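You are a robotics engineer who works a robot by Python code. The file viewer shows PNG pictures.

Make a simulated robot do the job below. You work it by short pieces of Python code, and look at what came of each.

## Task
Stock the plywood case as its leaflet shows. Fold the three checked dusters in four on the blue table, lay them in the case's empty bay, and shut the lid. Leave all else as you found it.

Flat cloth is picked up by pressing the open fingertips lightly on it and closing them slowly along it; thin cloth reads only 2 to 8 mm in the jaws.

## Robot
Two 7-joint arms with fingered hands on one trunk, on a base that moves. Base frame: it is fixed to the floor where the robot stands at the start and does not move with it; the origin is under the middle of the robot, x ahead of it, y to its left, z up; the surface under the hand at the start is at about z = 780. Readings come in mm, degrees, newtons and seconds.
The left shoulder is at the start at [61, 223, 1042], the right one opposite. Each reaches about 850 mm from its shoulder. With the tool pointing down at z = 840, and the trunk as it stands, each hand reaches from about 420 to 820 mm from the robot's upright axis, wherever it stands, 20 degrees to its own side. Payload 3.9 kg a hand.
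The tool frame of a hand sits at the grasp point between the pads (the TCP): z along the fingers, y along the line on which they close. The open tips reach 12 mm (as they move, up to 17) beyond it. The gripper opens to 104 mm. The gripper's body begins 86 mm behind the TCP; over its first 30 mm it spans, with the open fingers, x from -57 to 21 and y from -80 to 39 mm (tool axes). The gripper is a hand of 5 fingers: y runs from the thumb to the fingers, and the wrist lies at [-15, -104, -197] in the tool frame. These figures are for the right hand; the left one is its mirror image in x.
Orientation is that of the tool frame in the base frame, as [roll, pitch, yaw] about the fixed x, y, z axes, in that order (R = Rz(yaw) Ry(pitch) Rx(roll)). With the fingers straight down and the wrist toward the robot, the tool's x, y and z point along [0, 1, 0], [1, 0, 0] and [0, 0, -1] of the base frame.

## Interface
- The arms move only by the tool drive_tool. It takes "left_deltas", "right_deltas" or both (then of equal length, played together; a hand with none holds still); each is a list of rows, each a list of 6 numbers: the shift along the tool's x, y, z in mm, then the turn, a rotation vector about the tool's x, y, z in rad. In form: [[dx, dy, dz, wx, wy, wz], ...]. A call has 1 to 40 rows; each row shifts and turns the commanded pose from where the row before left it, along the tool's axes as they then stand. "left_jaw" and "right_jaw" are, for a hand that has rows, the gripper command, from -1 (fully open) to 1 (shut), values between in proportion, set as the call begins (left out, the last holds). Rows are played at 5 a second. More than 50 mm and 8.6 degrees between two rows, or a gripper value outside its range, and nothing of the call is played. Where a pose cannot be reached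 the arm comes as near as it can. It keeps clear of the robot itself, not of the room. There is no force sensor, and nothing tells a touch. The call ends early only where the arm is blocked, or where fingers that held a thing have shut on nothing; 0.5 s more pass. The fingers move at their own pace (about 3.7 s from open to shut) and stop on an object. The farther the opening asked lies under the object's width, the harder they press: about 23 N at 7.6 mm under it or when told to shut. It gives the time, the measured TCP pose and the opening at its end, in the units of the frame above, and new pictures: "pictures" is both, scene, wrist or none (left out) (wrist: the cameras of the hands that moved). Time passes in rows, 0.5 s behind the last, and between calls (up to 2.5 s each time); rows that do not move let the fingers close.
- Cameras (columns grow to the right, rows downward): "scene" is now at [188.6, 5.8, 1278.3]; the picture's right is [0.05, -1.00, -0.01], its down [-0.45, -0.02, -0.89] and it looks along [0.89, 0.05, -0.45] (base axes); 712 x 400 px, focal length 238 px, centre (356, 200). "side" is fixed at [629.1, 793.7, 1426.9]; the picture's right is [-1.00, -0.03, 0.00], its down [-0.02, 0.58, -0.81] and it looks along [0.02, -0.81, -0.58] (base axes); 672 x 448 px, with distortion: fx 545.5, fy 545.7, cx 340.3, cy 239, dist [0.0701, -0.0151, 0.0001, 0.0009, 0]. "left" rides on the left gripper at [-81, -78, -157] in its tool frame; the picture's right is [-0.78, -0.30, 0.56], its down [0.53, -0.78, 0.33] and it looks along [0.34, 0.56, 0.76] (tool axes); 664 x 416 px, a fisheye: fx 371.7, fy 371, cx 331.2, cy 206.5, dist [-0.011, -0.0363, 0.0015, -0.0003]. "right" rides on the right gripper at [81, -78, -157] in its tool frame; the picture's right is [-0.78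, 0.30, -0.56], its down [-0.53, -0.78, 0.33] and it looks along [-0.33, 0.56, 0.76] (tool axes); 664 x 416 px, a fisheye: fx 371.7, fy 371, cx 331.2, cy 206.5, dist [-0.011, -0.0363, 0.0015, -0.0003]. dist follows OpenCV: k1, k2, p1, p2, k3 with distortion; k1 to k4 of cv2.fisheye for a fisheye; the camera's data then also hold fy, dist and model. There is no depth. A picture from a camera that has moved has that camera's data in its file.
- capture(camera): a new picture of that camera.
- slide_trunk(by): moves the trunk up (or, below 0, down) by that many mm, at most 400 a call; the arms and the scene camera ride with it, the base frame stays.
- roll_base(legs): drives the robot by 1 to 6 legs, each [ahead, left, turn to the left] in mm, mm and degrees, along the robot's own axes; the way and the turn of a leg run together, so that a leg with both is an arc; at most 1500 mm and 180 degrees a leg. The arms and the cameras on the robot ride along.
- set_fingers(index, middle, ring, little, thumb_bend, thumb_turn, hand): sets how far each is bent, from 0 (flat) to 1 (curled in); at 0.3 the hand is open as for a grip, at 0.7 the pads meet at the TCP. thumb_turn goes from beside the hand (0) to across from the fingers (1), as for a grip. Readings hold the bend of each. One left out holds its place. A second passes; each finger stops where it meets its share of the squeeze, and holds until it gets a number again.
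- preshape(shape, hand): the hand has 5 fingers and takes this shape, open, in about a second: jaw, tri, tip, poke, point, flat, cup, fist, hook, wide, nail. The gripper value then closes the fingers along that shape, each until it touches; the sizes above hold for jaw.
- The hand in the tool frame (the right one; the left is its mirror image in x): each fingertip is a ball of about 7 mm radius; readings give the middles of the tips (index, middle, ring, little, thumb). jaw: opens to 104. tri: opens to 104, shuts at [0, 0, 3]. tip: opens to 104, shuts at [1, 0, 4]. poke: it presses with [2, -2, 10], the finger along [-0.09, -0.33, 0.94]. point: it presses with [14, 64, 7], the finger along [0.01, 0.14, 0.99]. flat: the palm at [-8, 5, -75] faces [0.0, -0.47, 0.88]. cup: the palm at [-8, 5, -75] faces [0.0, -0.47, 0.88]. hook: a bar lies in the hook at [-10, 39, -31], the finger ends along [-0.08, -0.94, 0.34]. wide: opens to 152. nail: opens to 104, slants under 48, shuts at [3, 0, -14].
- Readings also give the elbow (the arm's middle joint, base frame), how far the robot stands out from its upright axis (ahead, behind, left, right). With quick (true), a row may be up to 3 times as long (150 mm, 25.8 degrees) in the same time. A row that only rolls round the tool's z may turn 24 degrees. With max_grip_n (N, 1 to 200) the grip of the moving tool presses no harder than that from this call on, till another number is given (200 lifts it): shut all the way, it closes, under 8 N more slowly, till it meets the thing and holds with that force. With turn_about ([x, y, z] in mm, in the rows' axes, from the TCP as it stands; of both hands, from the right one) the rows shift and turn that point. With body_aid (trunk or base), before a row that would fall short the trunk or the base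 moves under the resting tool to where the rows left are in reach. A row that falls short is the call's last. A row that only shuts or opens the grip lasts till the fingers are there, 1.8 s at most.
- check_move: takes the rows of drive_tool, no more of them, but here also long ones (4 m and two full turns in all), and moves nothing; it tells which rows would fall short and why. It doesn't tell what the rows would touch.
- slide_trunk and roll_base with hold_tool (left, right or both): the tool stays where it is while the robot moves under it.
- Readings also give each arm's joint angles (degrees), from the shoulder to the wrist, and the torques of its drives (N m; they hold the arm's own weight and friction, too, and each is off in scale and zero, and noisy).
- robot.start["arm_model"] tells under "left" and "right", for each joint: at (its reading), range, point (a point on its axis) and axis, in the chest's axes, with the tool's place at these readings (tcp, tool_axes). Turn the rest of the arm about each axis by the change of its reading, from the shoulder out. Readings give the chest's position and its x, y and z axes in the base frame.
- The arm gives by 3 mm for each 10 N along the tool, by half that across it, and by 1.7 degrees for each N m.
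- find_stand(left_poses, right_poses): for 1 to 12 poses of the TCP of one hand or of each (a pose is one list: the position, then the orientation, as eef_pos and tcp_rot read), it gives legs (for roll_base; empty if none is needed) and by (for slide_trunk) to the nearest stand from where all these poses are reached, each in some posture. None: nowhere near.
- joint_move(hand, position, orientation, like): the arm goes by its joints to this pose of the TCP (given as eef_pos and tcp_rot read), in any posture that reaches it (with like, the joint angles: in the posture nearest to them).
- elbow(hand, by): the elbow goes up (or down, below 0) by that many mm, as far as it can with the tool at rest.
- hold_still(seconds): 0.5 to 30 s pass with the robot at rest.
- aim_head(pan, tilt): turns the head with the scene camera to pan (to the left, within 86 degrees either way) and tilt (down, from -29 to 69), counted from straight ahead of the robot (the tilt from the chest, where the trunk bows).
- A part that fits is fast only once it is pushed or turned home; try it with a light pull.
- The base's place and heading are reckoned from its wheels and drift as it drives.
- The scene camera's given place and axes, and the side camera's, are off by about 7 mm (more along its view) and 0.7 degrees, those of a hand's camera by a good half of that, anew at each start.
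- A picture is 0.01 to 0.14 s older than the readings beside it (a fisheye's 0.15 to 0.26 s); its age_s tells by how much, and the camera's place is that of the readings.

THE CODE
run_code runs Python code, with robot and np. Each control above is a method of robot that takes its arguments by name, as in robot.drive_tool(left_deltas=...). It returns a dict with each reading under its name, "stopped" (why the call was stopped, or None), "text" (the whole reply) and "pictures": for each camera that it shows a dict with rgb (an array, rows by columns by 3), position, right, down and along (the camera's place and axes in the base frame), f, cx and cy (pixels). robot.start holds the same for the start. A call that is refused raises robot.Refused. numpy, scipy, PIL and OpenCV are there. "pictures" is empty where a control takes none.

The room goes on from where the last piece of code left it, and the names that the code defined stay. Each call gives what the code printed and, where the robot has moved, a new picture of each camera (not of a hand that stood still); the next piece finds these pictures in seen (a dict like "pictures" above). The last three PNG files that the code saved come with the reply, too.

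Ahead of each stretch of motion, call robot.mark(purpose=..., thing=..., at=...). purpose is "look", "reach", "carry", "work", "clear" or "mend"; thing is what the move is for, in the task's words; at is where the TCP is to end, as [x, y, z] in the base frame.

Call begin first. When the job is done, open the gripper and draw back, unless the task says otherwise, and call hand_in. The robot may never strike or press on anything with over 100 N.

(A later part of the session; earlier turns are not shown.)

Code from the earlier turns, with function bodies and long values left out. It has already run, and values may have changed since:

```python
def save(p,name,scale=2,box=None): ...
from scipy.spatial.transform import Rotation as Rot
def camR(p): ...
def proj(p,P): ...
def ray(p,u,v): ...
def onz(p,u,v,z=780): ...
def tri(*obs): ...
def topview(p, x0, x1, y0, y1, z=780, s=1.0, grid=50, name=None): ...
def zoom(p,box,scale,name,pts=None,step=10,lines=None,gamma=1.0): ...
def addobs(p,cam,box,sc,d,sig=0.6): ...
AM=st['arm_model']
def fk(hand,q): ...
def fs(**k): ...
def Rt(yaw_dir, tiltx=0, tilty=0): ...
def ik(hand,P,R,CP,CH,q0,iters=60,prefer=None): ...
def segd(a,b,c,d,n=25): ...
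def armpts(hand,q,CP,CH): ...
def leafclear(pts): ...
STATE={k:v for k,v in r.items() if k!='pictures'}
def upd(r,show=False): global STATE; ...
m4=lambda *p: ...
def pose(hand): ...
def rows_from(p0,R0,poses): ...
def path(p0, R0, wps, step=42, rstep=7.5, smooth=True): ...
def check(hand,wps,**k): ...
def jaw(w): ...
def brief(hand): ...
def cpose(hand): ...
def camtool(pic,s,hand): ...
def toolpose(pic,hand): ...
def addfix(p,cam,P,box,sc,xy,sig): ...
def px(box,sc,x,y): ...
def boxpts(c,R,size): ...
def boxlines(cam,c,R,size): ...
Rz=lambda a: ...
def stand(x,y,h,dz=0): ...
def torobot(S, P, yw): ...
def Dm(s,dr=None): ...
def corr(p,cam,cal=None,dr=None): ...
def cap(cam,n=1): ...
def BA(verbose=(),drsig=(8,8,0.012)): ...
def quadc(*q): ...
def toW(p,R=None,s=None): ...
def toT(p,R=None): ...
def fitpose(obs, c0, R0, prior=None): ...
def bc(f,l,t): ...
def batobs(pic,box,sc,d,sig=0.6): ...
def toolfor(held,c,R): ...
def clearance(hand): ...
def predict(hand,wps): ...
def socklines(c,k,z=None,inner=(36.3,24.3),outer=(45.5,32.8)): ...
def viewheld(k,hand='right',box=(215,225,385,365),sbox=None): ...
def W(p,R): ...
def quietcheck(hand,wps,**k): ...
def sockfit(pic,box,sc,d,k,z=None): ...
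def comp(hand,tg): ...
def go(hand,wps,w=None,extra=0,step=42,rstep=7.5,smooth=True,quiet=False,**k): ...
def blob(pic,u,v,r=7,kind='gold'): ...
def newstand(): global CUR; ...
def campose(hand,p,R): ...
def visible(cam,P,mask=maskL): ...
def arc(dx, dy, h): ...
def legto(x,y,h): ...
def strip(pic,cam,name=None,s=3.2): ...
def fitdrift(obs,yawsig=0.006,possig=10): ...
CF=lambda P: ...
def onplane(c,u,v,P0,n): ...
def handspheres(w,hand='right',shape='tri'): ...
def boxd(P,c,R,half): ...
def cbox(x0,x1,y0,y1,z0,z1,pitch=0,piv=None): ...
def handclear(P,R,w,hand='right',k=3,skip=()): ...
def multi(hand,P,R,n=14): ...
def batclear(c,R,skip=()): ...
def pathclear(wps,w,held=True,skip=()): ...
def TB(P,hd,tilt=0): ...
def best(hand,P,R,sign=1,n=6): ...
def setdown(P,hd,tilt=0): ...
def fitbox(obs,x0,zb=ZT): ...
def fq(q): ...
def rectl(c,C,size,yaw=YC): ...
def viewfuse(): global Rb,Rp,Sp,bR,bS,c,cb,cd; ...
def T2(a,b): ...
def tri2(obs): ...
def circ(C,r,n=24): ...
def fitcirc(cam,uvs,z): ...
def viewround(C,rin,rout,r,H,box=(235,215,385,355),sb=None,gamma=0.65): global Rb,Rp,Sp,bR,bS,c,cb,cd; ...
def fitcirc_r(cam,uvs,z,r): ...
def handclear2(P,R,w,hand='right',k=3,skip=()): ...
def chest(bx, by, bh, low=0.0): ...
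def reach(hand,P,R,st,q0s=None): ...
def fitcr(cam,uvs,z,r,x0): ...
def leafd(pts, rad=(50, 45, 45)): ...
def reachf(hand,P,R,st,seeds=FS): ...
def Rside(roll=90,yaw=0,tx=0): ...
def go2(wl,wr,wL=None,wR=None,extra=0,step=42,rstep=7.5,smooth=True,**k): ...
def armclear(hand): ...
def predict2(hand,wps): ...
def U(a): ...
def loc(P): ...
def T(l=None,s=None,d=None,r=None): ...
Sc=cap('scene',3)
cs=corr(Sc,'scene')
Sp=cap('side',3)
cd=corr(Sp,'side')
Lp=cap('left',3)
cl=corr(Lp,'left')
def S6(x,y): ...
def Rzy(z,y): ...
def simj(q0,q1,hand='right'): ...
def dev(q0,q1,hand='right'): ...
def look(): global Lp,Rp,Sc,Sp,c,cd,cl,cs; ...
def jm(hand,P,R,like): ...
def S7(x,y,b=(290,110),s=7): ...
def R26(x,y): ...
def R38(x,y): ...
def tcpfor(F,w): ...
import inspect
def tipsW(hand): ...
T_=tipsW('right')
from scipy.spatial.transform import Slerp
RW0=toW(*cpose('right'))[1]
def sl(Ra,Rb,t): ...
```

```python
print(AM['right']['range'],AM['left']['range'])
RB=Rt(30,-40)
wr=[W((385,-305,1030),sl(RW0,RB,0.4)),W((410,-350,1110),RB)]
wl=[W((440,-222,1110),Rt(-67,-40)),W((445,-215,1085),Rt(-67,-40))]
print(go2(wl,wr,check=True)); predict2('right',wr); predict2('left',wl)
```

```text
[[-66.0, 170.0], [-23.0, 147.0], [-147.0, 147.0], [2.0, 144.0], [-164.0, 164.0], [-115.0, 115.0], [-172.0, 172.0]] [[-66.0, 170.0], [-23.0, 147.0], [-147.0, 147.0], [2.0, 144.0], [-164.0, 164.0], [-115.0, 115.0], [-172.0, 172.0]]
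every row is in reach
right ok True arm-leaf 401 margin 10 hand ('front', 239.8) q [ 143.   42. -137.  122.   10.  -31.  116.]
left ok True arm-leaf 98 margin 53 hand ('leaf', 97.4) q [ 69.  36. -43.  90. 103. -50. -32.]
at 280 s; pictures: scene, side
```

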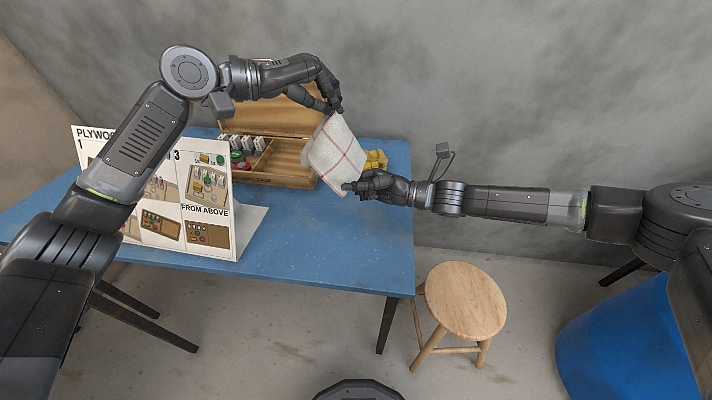

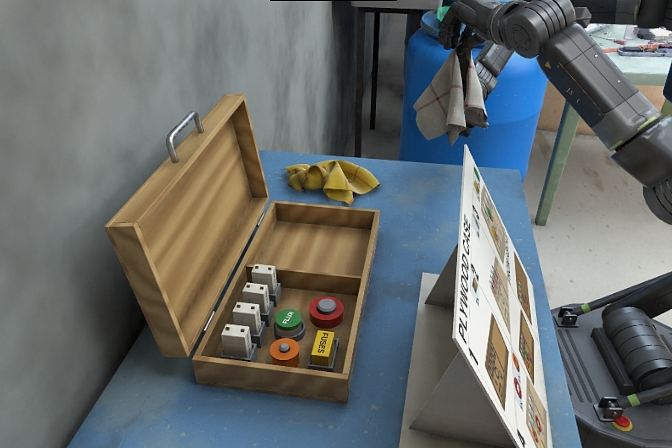

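```python
robot.mark(purpose="work",thing="white duster: raise its corner to spread it",at=list(toT(np.array([410,-350,1110.]),RB)[0].round()))
r=go2(wl,wr,extra=1)
print(STATE['right_fingertips'],STATE['left_fingertips'])
look()
zoom(Sc,(260,60,460,260),4.5,'a.png',gamma=0.7,step=20)
```

```text
left t 283.9 W [ 443.7 -213.3 1085.4] w 0.0 rows 16 err [-1.2  1.8  0.4] [-0.4  0.1  0.1] q [ 69  36 -42  91 103 -50 -32]
right t 283.9 W [ 410.  -349.5 1109.4] w 0.0 rows 16 err [ 0.   0.5 -0.6] [ 0.3 -0.1  0.1] q [ 141   44 -132  123   16  -32  108]
[[8.8, 1.0, 4.8], [-9.9, 0.1, 4.0], [-25.1, -4.3, -66.2], [-37.2, -5.4, -70.4], [-0.9, -5.7, 2.3]] [[-6.9, 4.9, 4.7], [11.3, 3.6, 6.0], [27.8, -0.2, -0.4], [42.9, 1.8, -12.4], [-0.1, -7.0, 5.1]]
at 285 s; pictures: scene, right, left, side, a.png
```

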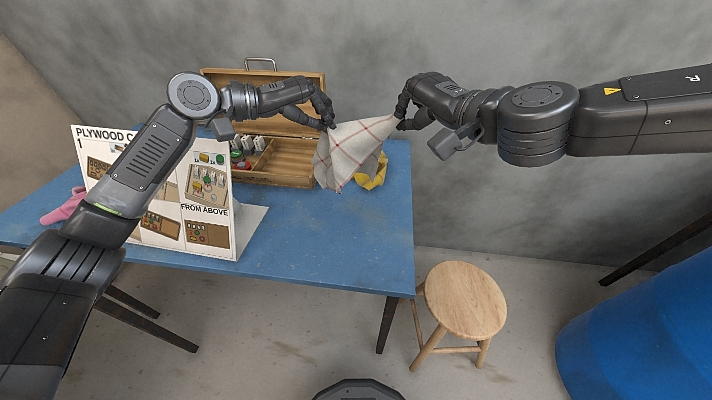

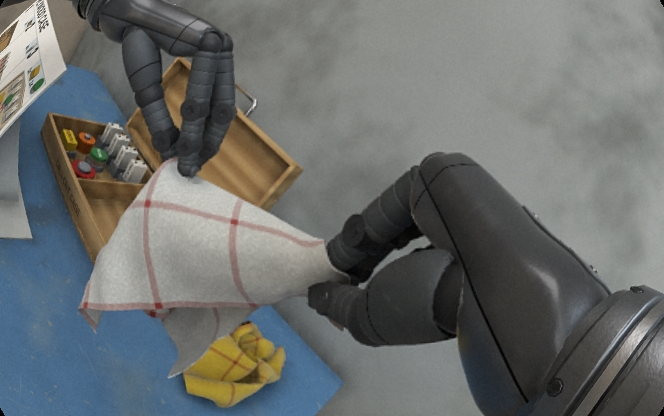

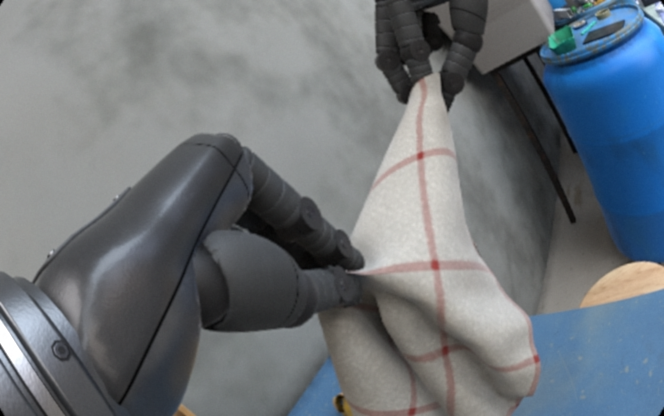

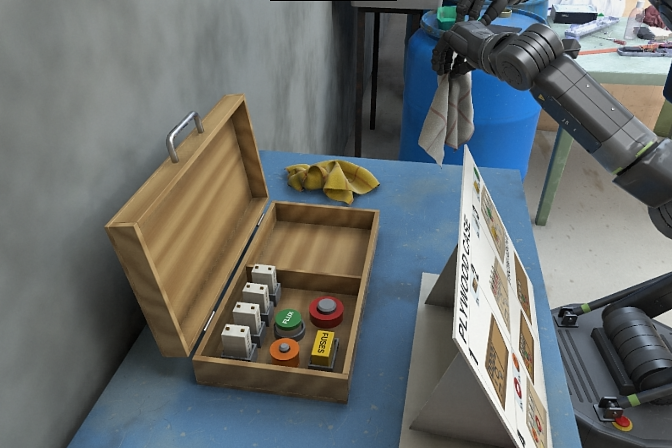

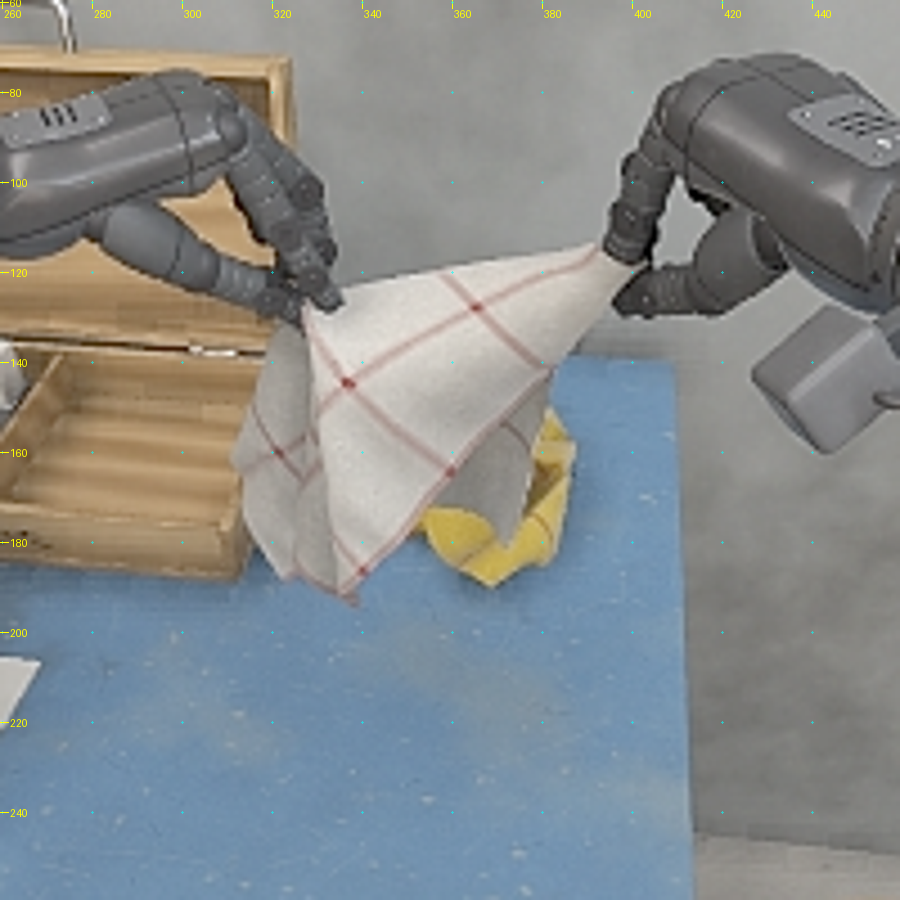

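```python
wl=[W((445,-215,1085),Rt(-67,-40))+(1e9,),W((425,-180,1090),Rt(-62,-42)),W((375,-150,1060),Rt(-55,-45))]
wr=[W((410,-350,1110),RB),W((430,-348,1135),RB),W((455,-345,1150),RB)]
print(go2(wl[1:],wr[1:],check=True)); predict2('right',wr[1:]); predict2('left',wl[1:])
robot.mark(purpose="clear",thing="left hand lets go of the white duster's middle",at=list(wl[-1][0].round()))
r=upd(robot.drive_tool(left_deltas=[[0.]*6]*2,left_jaw=jaw(36)))
print(STATE['left_grip_width'],STATE['clock'])
r=go2(wl[1:],wr[1:],extra=2,step=30)
print(STATE['right_fingertips'])
look()
zoom(Sc,(290,60,490,260),4.5,'a.png',gamma=0.7,step=20)
zoom(Sp,(380,20,520,220),5,'b.png',gamma=0.7,step=20)
```

```text
every row is in reach
right ok True arm-leaf 450 margin 14 hand ('leaf', 349.2) q [ 143.   38. -133.  110.   22.  -22.  107.]
left ok True arm-leaf 101 margin 28 hand ('leaf', 108.2) q [ 53.  57. -37. 116.  93. -32. -16.]
35.6 286.1
left t 288.2 W [ 373.4 -148.5 1059.8] w 35.6 rows 6 err [-1.5  1.6 -0.2] [-0.3  0.1  0.1] q [ 52  58 -37 117  93 -31 -16]
right t 288.2 W [ 455.8 -343.6 1149.6] w 0.0 rows 6 err [ 0.8  1.4 -0.4] [ 0.3 -0.   0. ] q [ 141   39 -131  110   26  -23  102]
[[8.8, 1.0, 4.8], [-9.9, 0.1, 4.0], [-25.1, -4.3, -66.2], [-37.2, -5.4, -70.4], [-0.9, -5.7, 2.3]]
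at 289 s; pictures: scene, right, left, side, a.png, b.png
```

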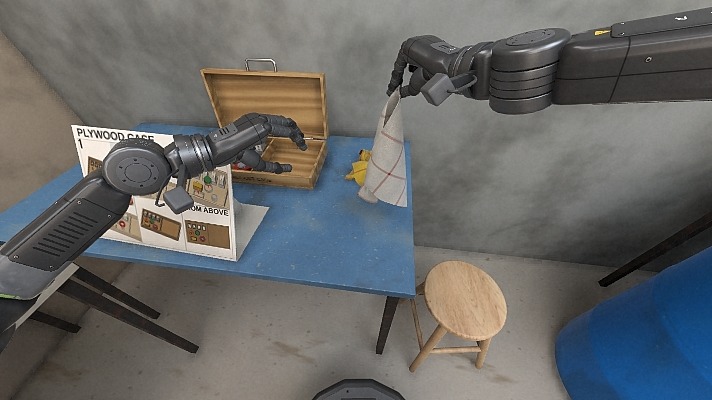

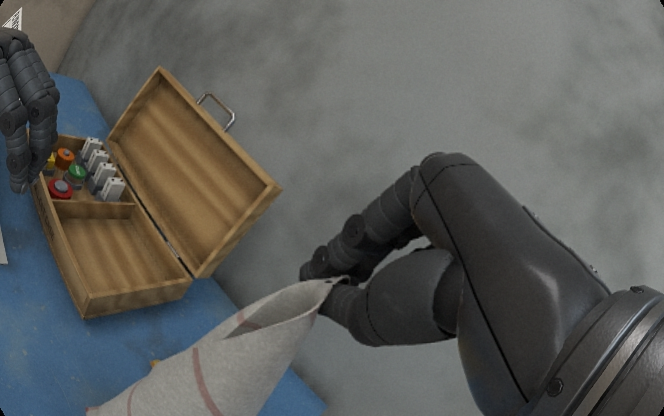

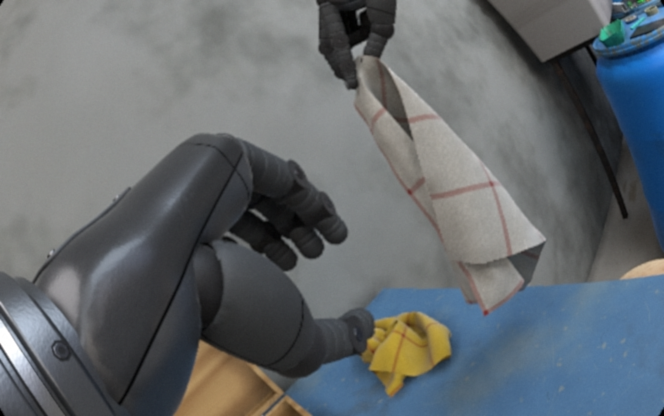

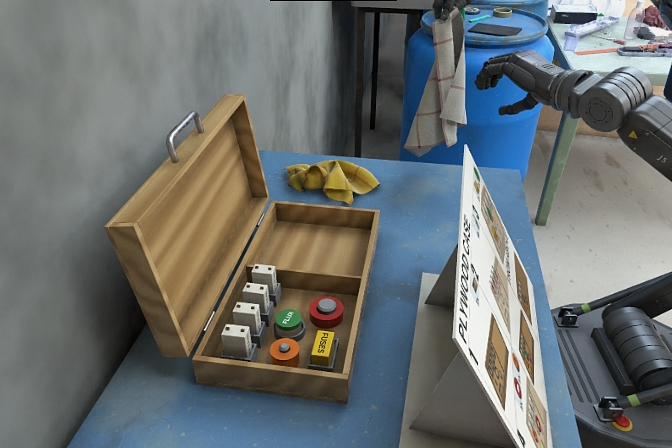

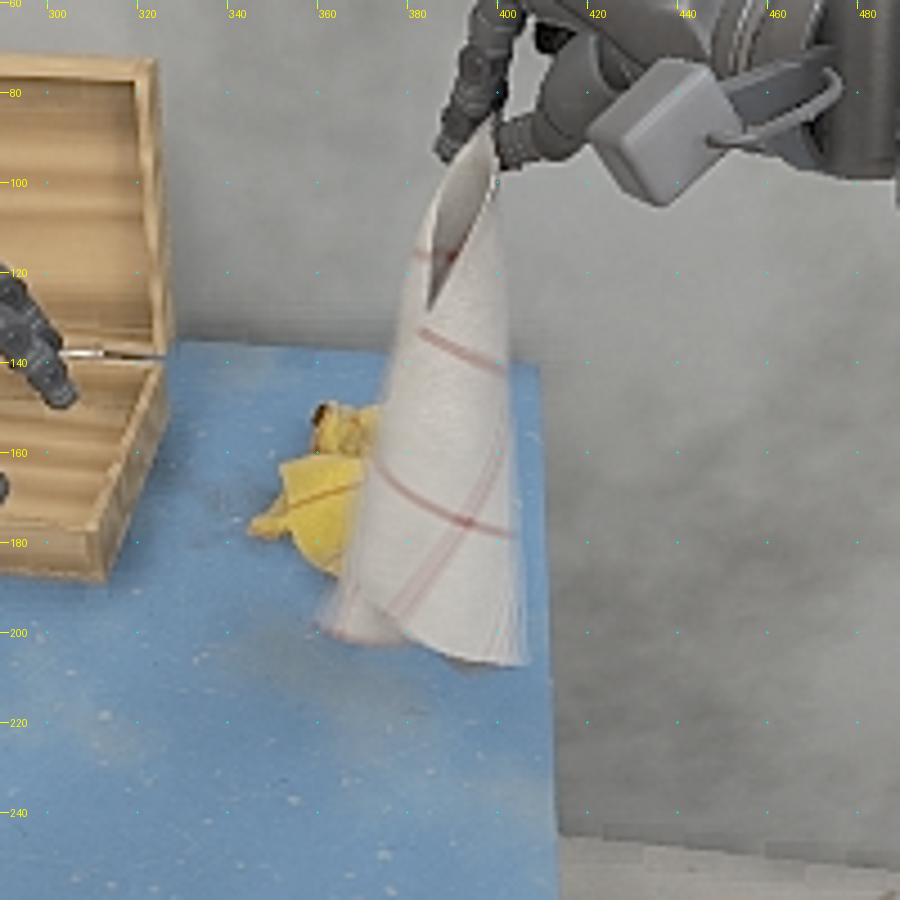

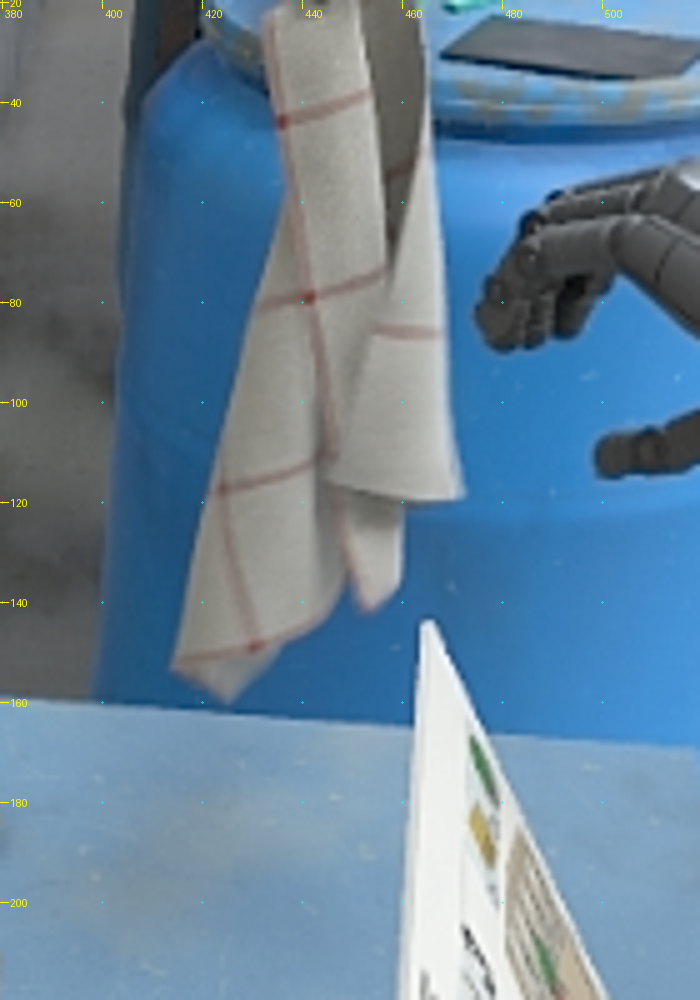

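```python
look()
print(robot.capture(camera='side').get('clock'))
zoom(Sc,(330,70,450,230),6,'a.png',gamma=0.8,step=20)
zoom(Sp,(390,0,510,200),5,'b.png',gamma=0.8,step=20)
zoom(Lp,(330,30,580,350),3.2,'c.png',gamma=0.8,step=20)
```

```text
None
at 292 s; pictures: a.png, b.png, c.png
```

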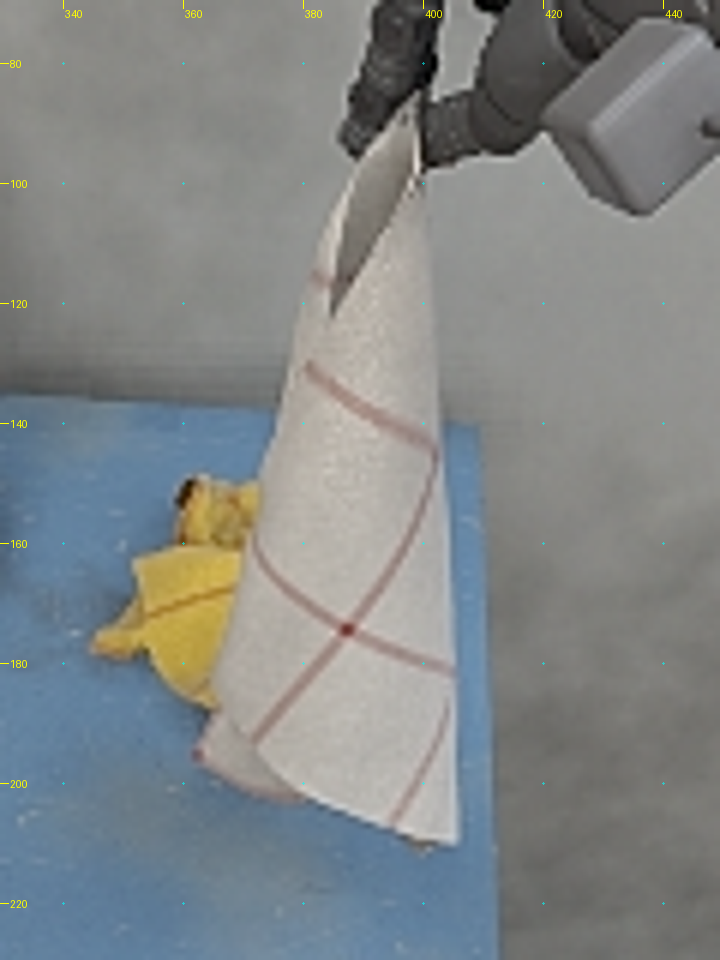

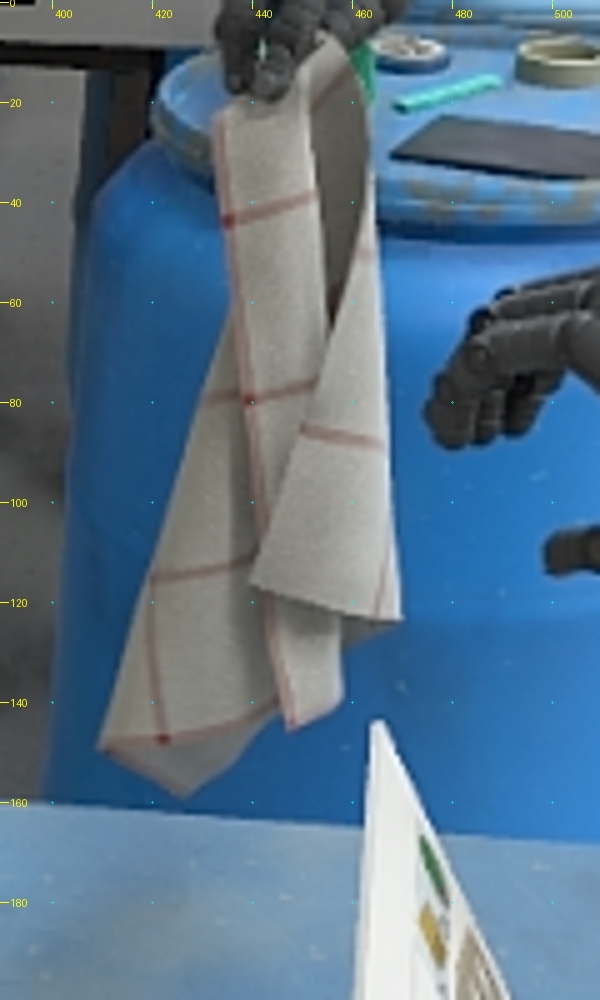

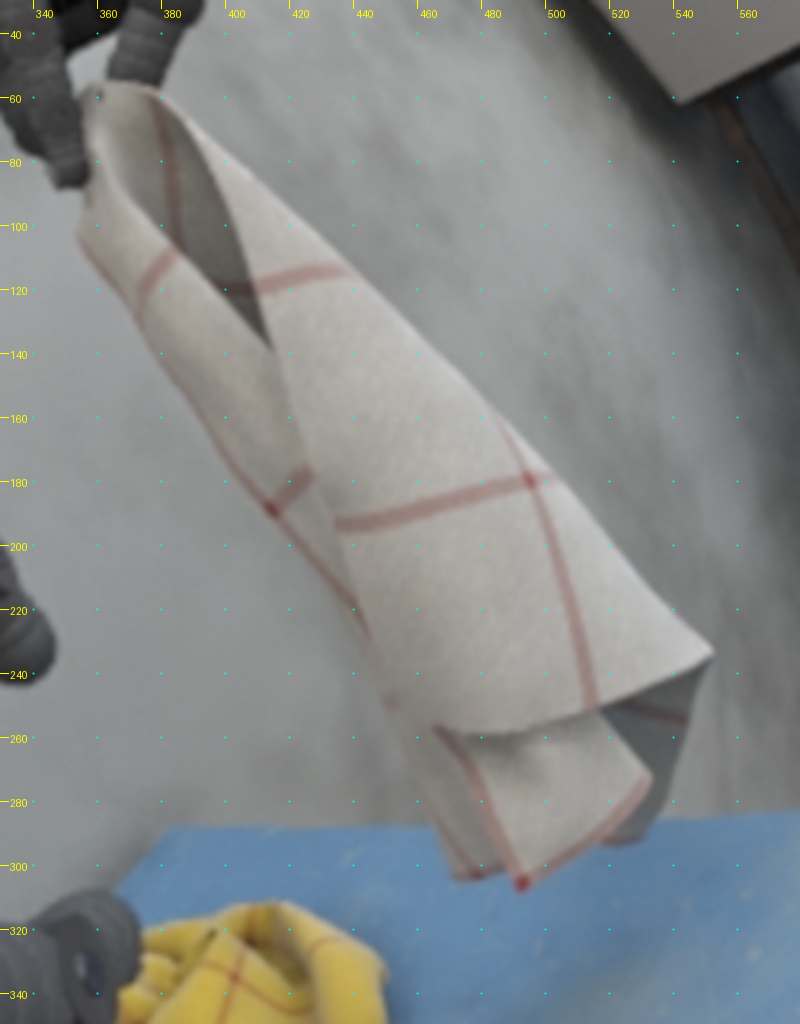

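```python
def zc(p,box,scale,name,lo=None,hi=None,**k):
    rgb=p['rgb'].astype(float); sub=rgb[box[1]:box[3],box[0]:box[2]]
    lo=np.percentile(sub,2) if lo is None else lo; hi=np.percentile(sub,99.5) if hi is None else hi
    zoom(np.clip((rgb-lo)/(hi-lo)*255,0,255).astype(np.uint8),box,scale,name,**k)
look()
zc(Lp,(420,170,570,320),6.5,'a.png',step=10)
zc(Sp,(400,70,480,170),10,'b.png',step=10)
zc(Sc,(350,140,420,220),12,'c.png',step=10)
```

```text
at 295 s; pictures: a.png, b.png, c.png
```

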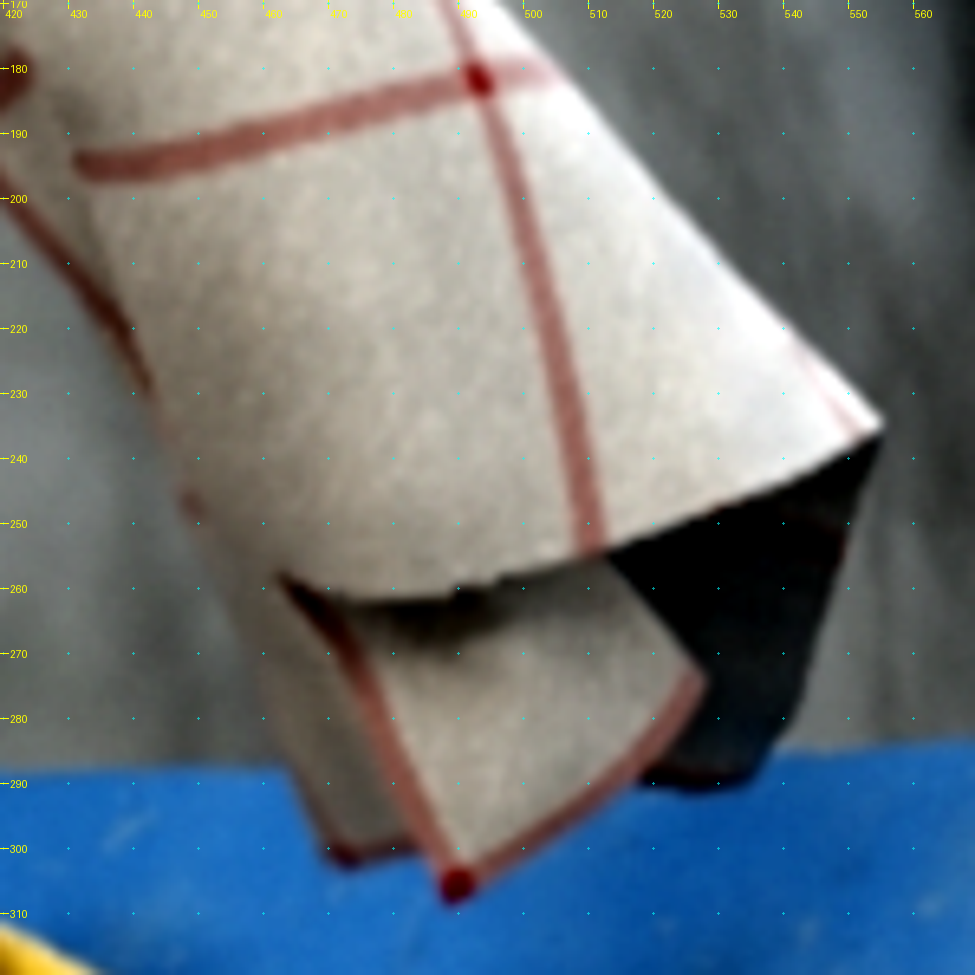

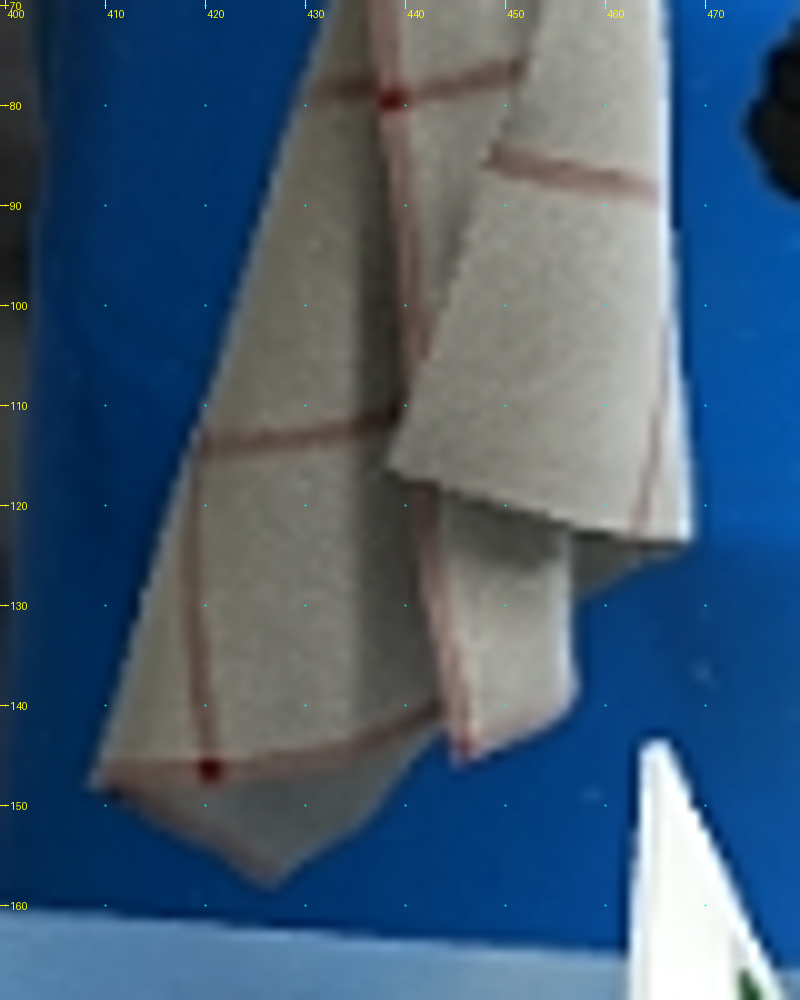

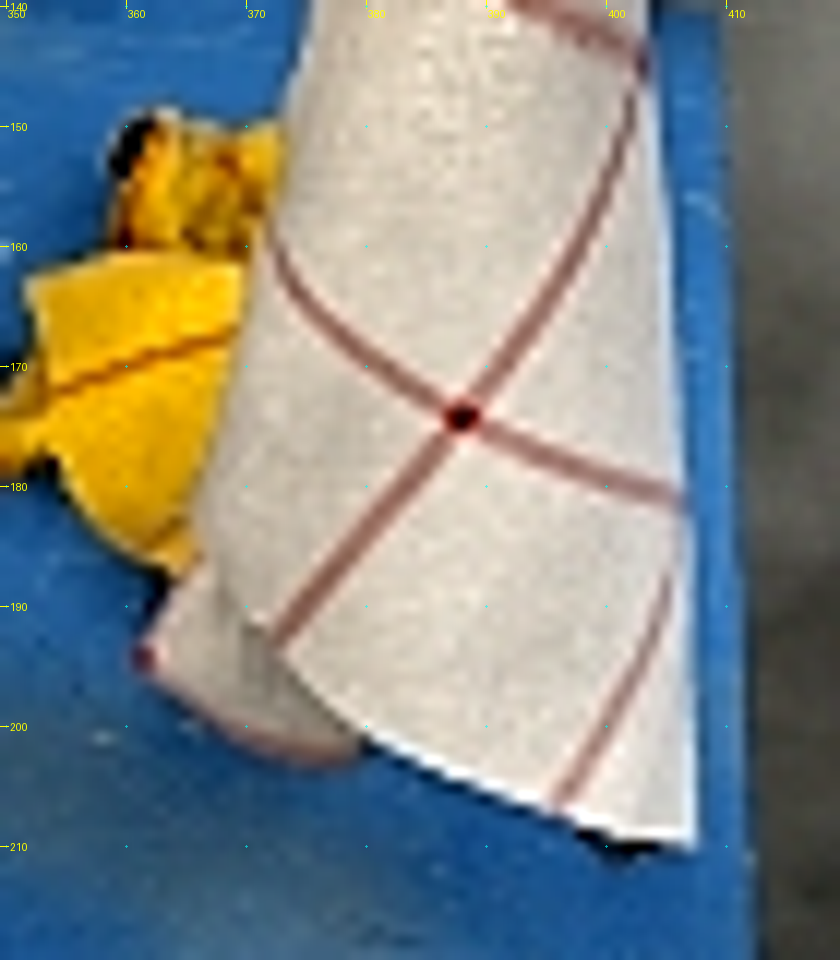

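```python
print('A',tri((cl,490,305.5),(cd,446,144.5),(cs,361.5,194)))
print('C',tri((cl,451,251),(cd,438.5,116)))
print('CD68',tri((cl,510,254),(cd,463.5,122.5),(cs,372.5,193)))
print('BC68',tri((cl,432,195),(cd,448.5,85)))
print('x',tri((cl,493,181.5),(cs,388,174)))
print('Afold',tri((cl,528,274),(cd,457,139)))
print('CD136',tri((cl,552,237),(cs,396,206.5)))
print('AD dot',tri((cl,473,302),(cd,420.5,146.5)))
print('D',tri((cl,527,291),(cd,426.5,158)))
print('AB dot',tri((cl,412,189),(cd,438.5,79.5)))
```

```text
A (array([ 426.1, -282.6,  902.8]), [[-1.3, 1.7], [0.2, -0.7], [0.4, 0.5]])
C (array([ 447.1, -302. ,  960.3]), [[1.4, 3.0], [-0.2, -1.6]])
CD68 (array([ 391.2, -306.6,  941.9]), [[-0.0, 1.2], [0.1, -0.5], [0.1, 0.1]])
BC68 (array([ 432.8, -308.3, 1022. ]), [[0.4, 1.0], [0.0, -0.5]])
x (array([ 386.6, -336.5, 1003.1]), [[0.0, 0.0], [-0.0, -0.0]])
Afold (array([ 396.7, -326.6,  896.2]), [[1.3, 2.4], [-0.4, -1.2]])
CD136 (array([ 372.5, -362. ,  913.2]), [[-1.1, -0.5], [-0.0, 0.5]])
AD dot (array([ 475.3, -317.1,  879.1]), [[0.1, 0.3], [-0.0, -0.2]])
D (array([ 450.1, -385.5,  818.6]), [[1.2, 2.1], [-0.5, -1.3]])
AB dot (array([ 453.6, -312.9, 1032.3]), [[0.7, 1.7], [0.1, -0.9]])
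at 295 s; pictures: none, as the robot has not moved
```

```python
def zdir(h,p): return np.array([np.cos(np.radians(h))*np.cos(np.radians(p)),np.sin(np.radians(h))*np.cos(np.radians(p)),np.sin(np.radians(p))])
for yaw in (80,90):
    wr=[W((500,-350,1150),Rt(yaw,-40))]
    print(yaw,quietcheck('right',wr)); predict2('right',wr)
for h,p in [(-60,-20),(-70,-20),(-80,-20),(-70,-35),(-70,-5)]:
    RA=Rzy(zdir(h,p),U(h+90))
    wl=[W(np.array([440,-355,920])-95*RA[:,2],RA),W((440,-355,920),RA)]
    print(h,p,np.degrees(Rot.from_matrix(toW(*cpose('left'))[1].T@RA).magnitude()).round(),quietcheck('left',wl)); predict2('left',wl)
```

```text
80 every row is in reach
right ok True arm-leaf 460 margin 16 hand ('wall', 334.6) q [ 118.   27. -125.   51.   18.   64.   93.]
90 every row is in reach
right ok True arm-leaf 459 margin 16 hand ('wall', 299.2) q [ 111.   17. -123.   27.   18.   85.   94.]
-60 -20 90.0 every row is in reach
left ok True arm-leaf 125 margin 12 hand ('leaf', 118.0) q [ 22. -11. -27. 102. -10. -49.  85.]
-70 -20 86.0 every row is in reach
left ok True arm-leaf 119 margin 22 hand ('leaf', 112.7) q [ 28.  -1. -31. 100.   8. -47.  83.]
-80 -20 82.0 every row is in reach
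left ok True arm-leaf 105 margin 28 hand ('leaf', 105.8) q [ 36.   9. -36.  96.  27. -41.  78.]
-70 -35 81.0 every row is in reach
left ok True arm-leaf 127 margin 23 hand ('leaf', 121.9) q [ 41.   5. -42. 100.   8. -64.  90.]
-70 -5 92.0 every row is in reach
left ok True arm-leaf 102 margin 15 hand ('leaf', 102.8) q [ 20.  -8. -22.  96.  21. -29.  67.]
at 295 s; pictures: scene, side
```

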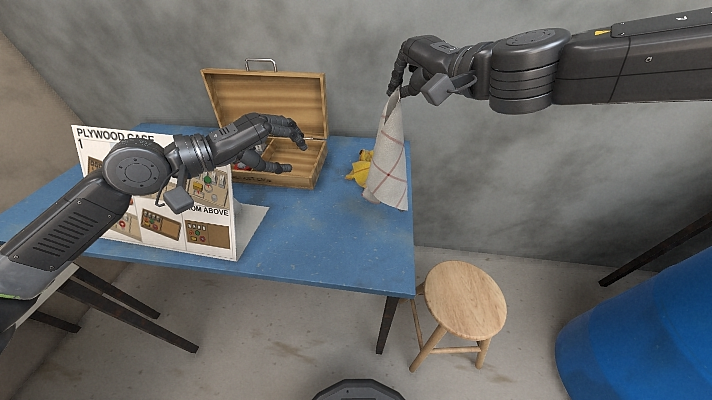

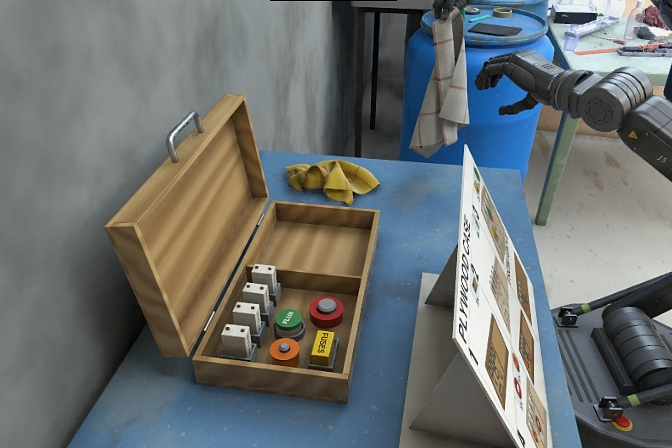

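```python
RB=Rt(80,-40)
RA=Rzy(zdir(-80,-20),U(10))
wr=[W((480,-350,1150),RB)]
wl=[W((398,-240,950),RA)]
print(go2(wl,wr,check=True)); predict2('right',wr); predict2('left',wl)
robot.mark(purpose="reach",thing="next corner of the white duster",at=list(wl[-1][0].round()))
r=go2(wl,wr,wL=26,extra=2,rstep=6.5)
```

```text
every row is in reach
right ok True arm-leaf 460 margin 16 hand ('leaf', 350.1) q [ 121.   31. -125.   60.   18.   59.   92.]
left ok True arm-leaf 107 margin 27 hand ('leaf', 103.0) q [ 30.  28. -29. 114.  41. -44.  78.]
left t 298.4 W [ 396.4 -239.6  950.4] w 24.4 rows 15 err [-1.6  0.5  0.4] [ 0.1 -0.1  0.1] q [ 30  28 -28 114  41 -45  78]
right t 298.4 W [ 480.5 -349.5 1150.3] w 0.0 rows 15 err [0.5 0.5 0.3] [0.3 0.1 0.2] q [ 122   31 -126   60   18   59   92]
at 298 s; pictures: scene, right, left, side
```

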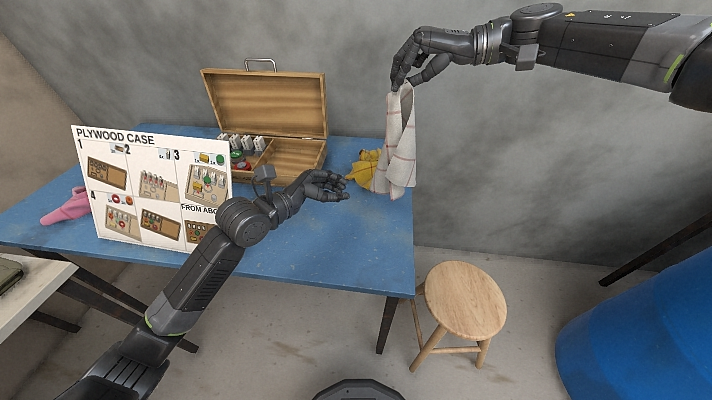

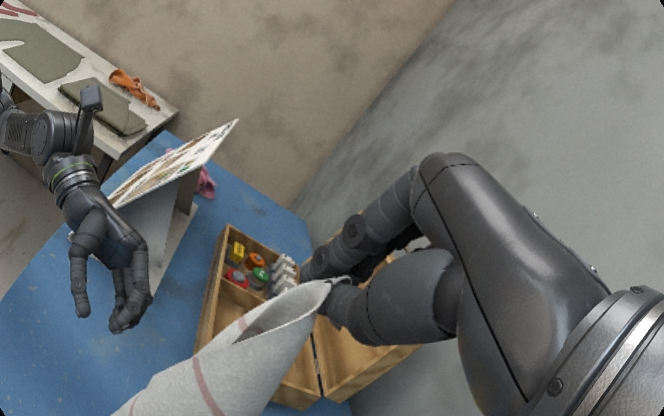

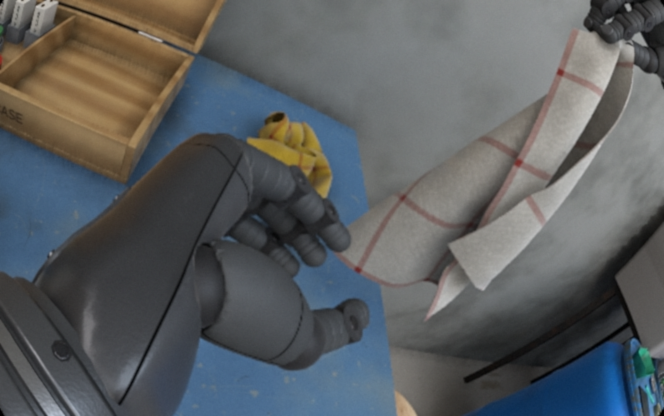

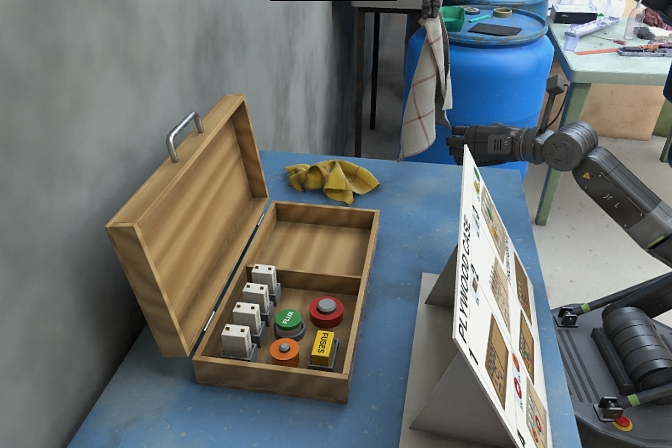

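```python
look()
zc(Lp,(200,100,560,416),3,'a.png',step=20)
zc(Sp,(390,0,510,200),5,'b.png',step=20)
zc(Sc,(320,120,440,240),8,'c.png',step=10)
```

```text
at 302 s; pictures: a.png, b.png, c.png
```

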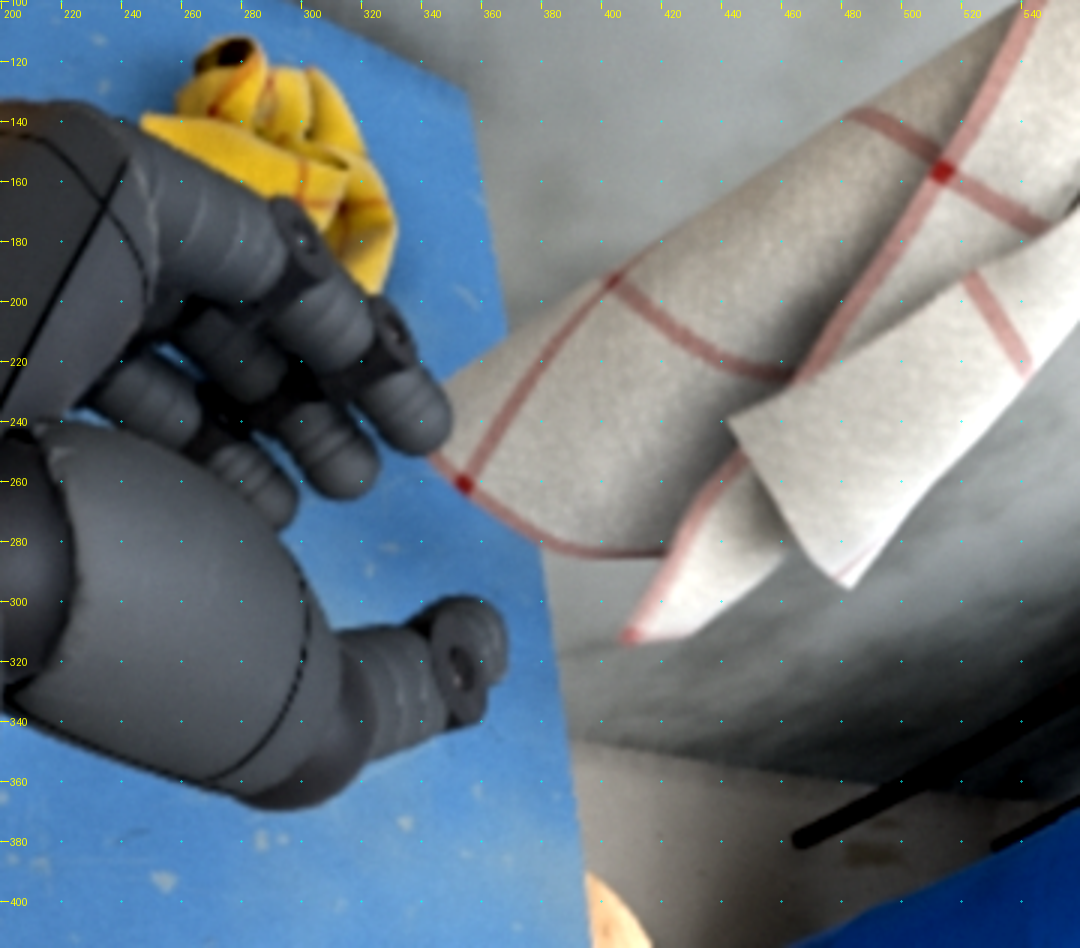

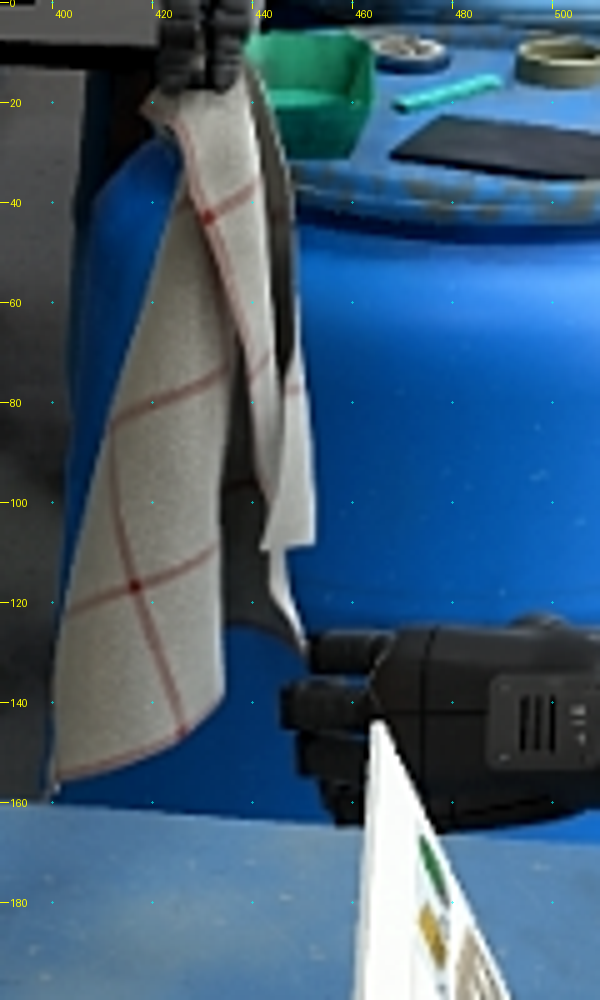

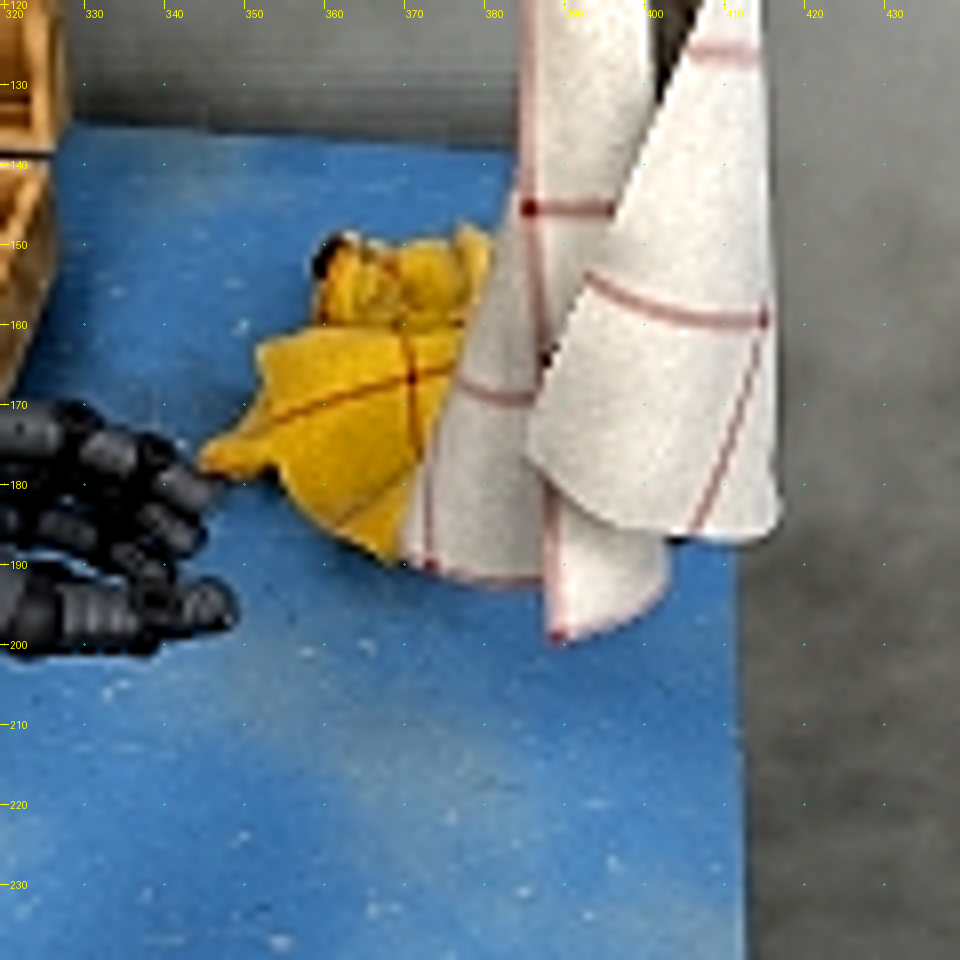

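```python
print('A',tri((cl,409.5,312),(cd,450.5,130),(cs,389,199)))
print('C',tri((cl,442,239),(cd,441.5,109.5),(cs,385,176)))
print('CD68',tri((cl,480,292),(cs,406.3,185.5)))
print('BC68',tri((cl,522,191),(cd,446.5,78),(cs,393,154)))
print('AB136',tri((cl,514,157),(cs,385.5,145.5)))
print('AD dot',tri((cl,354.5,261.5),(cd,426,146),(cs,373.3,190.3)))
print('Afold',tri((cl,430,311),(cs,402.5,193)))
```

```text
A (array([ 410.1, -348. ,  901.4]), [[7.0, 0.6], [-1.0, 1.3], [-1.2, 0.2]])
C (array([ 437.7, -336.9,  955.5]), [[3.9, 3.5], [-1.0, 0.6], [-0.9, -0.5]])
CD68 (array([ 414.1, -389. ,  940.1]), [[1.4, -3.2], [-0.2, 1.1]])
BC68 (array([ 433.8, -349.3, 1020.9]), [[3.1, 3.1], [-1.1, -0.0], [-0.9, 0.0]])
AB136 (array([ 452.2, -335.4, 1031.4]), [[-0.1, 0.5], [-0.0, -0.1]])
AD dot (array([ 463.8, -315.1,  881.2]), [[0.1, 0.6], [-0.1, -0.1], [-0.1, -0.0]])
Afold (array([ 427.1, -385.9,  893.9]), [[4.9, -8.9], [-0.9, 3.3]])
at 302 s; pictures: none, as the robot has not moved
```

```python
RA2=Rzy(zdir(-76,-14),[0.93,0.25,-0.25])
wl=[W((411,-313,925),RA2,),W((423,-363,914),RA2)+(18,)]
print(quietcheck('left',wl)); predict2('left',wl)
robot.mark(purpose="reach",thing="next corner of the white duster",at=list(wl[-1][0].round()))
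r=go('left',wl,extra=2,step=30)
look()
T_=tipsW('left')
zc(Lp,(240,150,480,390),4,'a.png',step=20)
zc(Sc,(340,140,440,240),9,'c.png',step=10,pts=proj(cs,T_))
```

```text
every row is in reach
left ok True arm-leaf 142 margin 26 hand ('leaf', 141.8) q [ 29.   3. -33. 101.  17. -50.  94.]
left t 306.7 W [ 421.8 -361.9  914.3] [-134.9, 70.0, 148.5] w 24.4 rows 8 err [-1.1  1.1  0.3] [ 0.  -0.  -0.1] q [ 35  11 -42 102  16 -47 107]
at 307 s; pictures: scene, left, side, a.png, c.png
```

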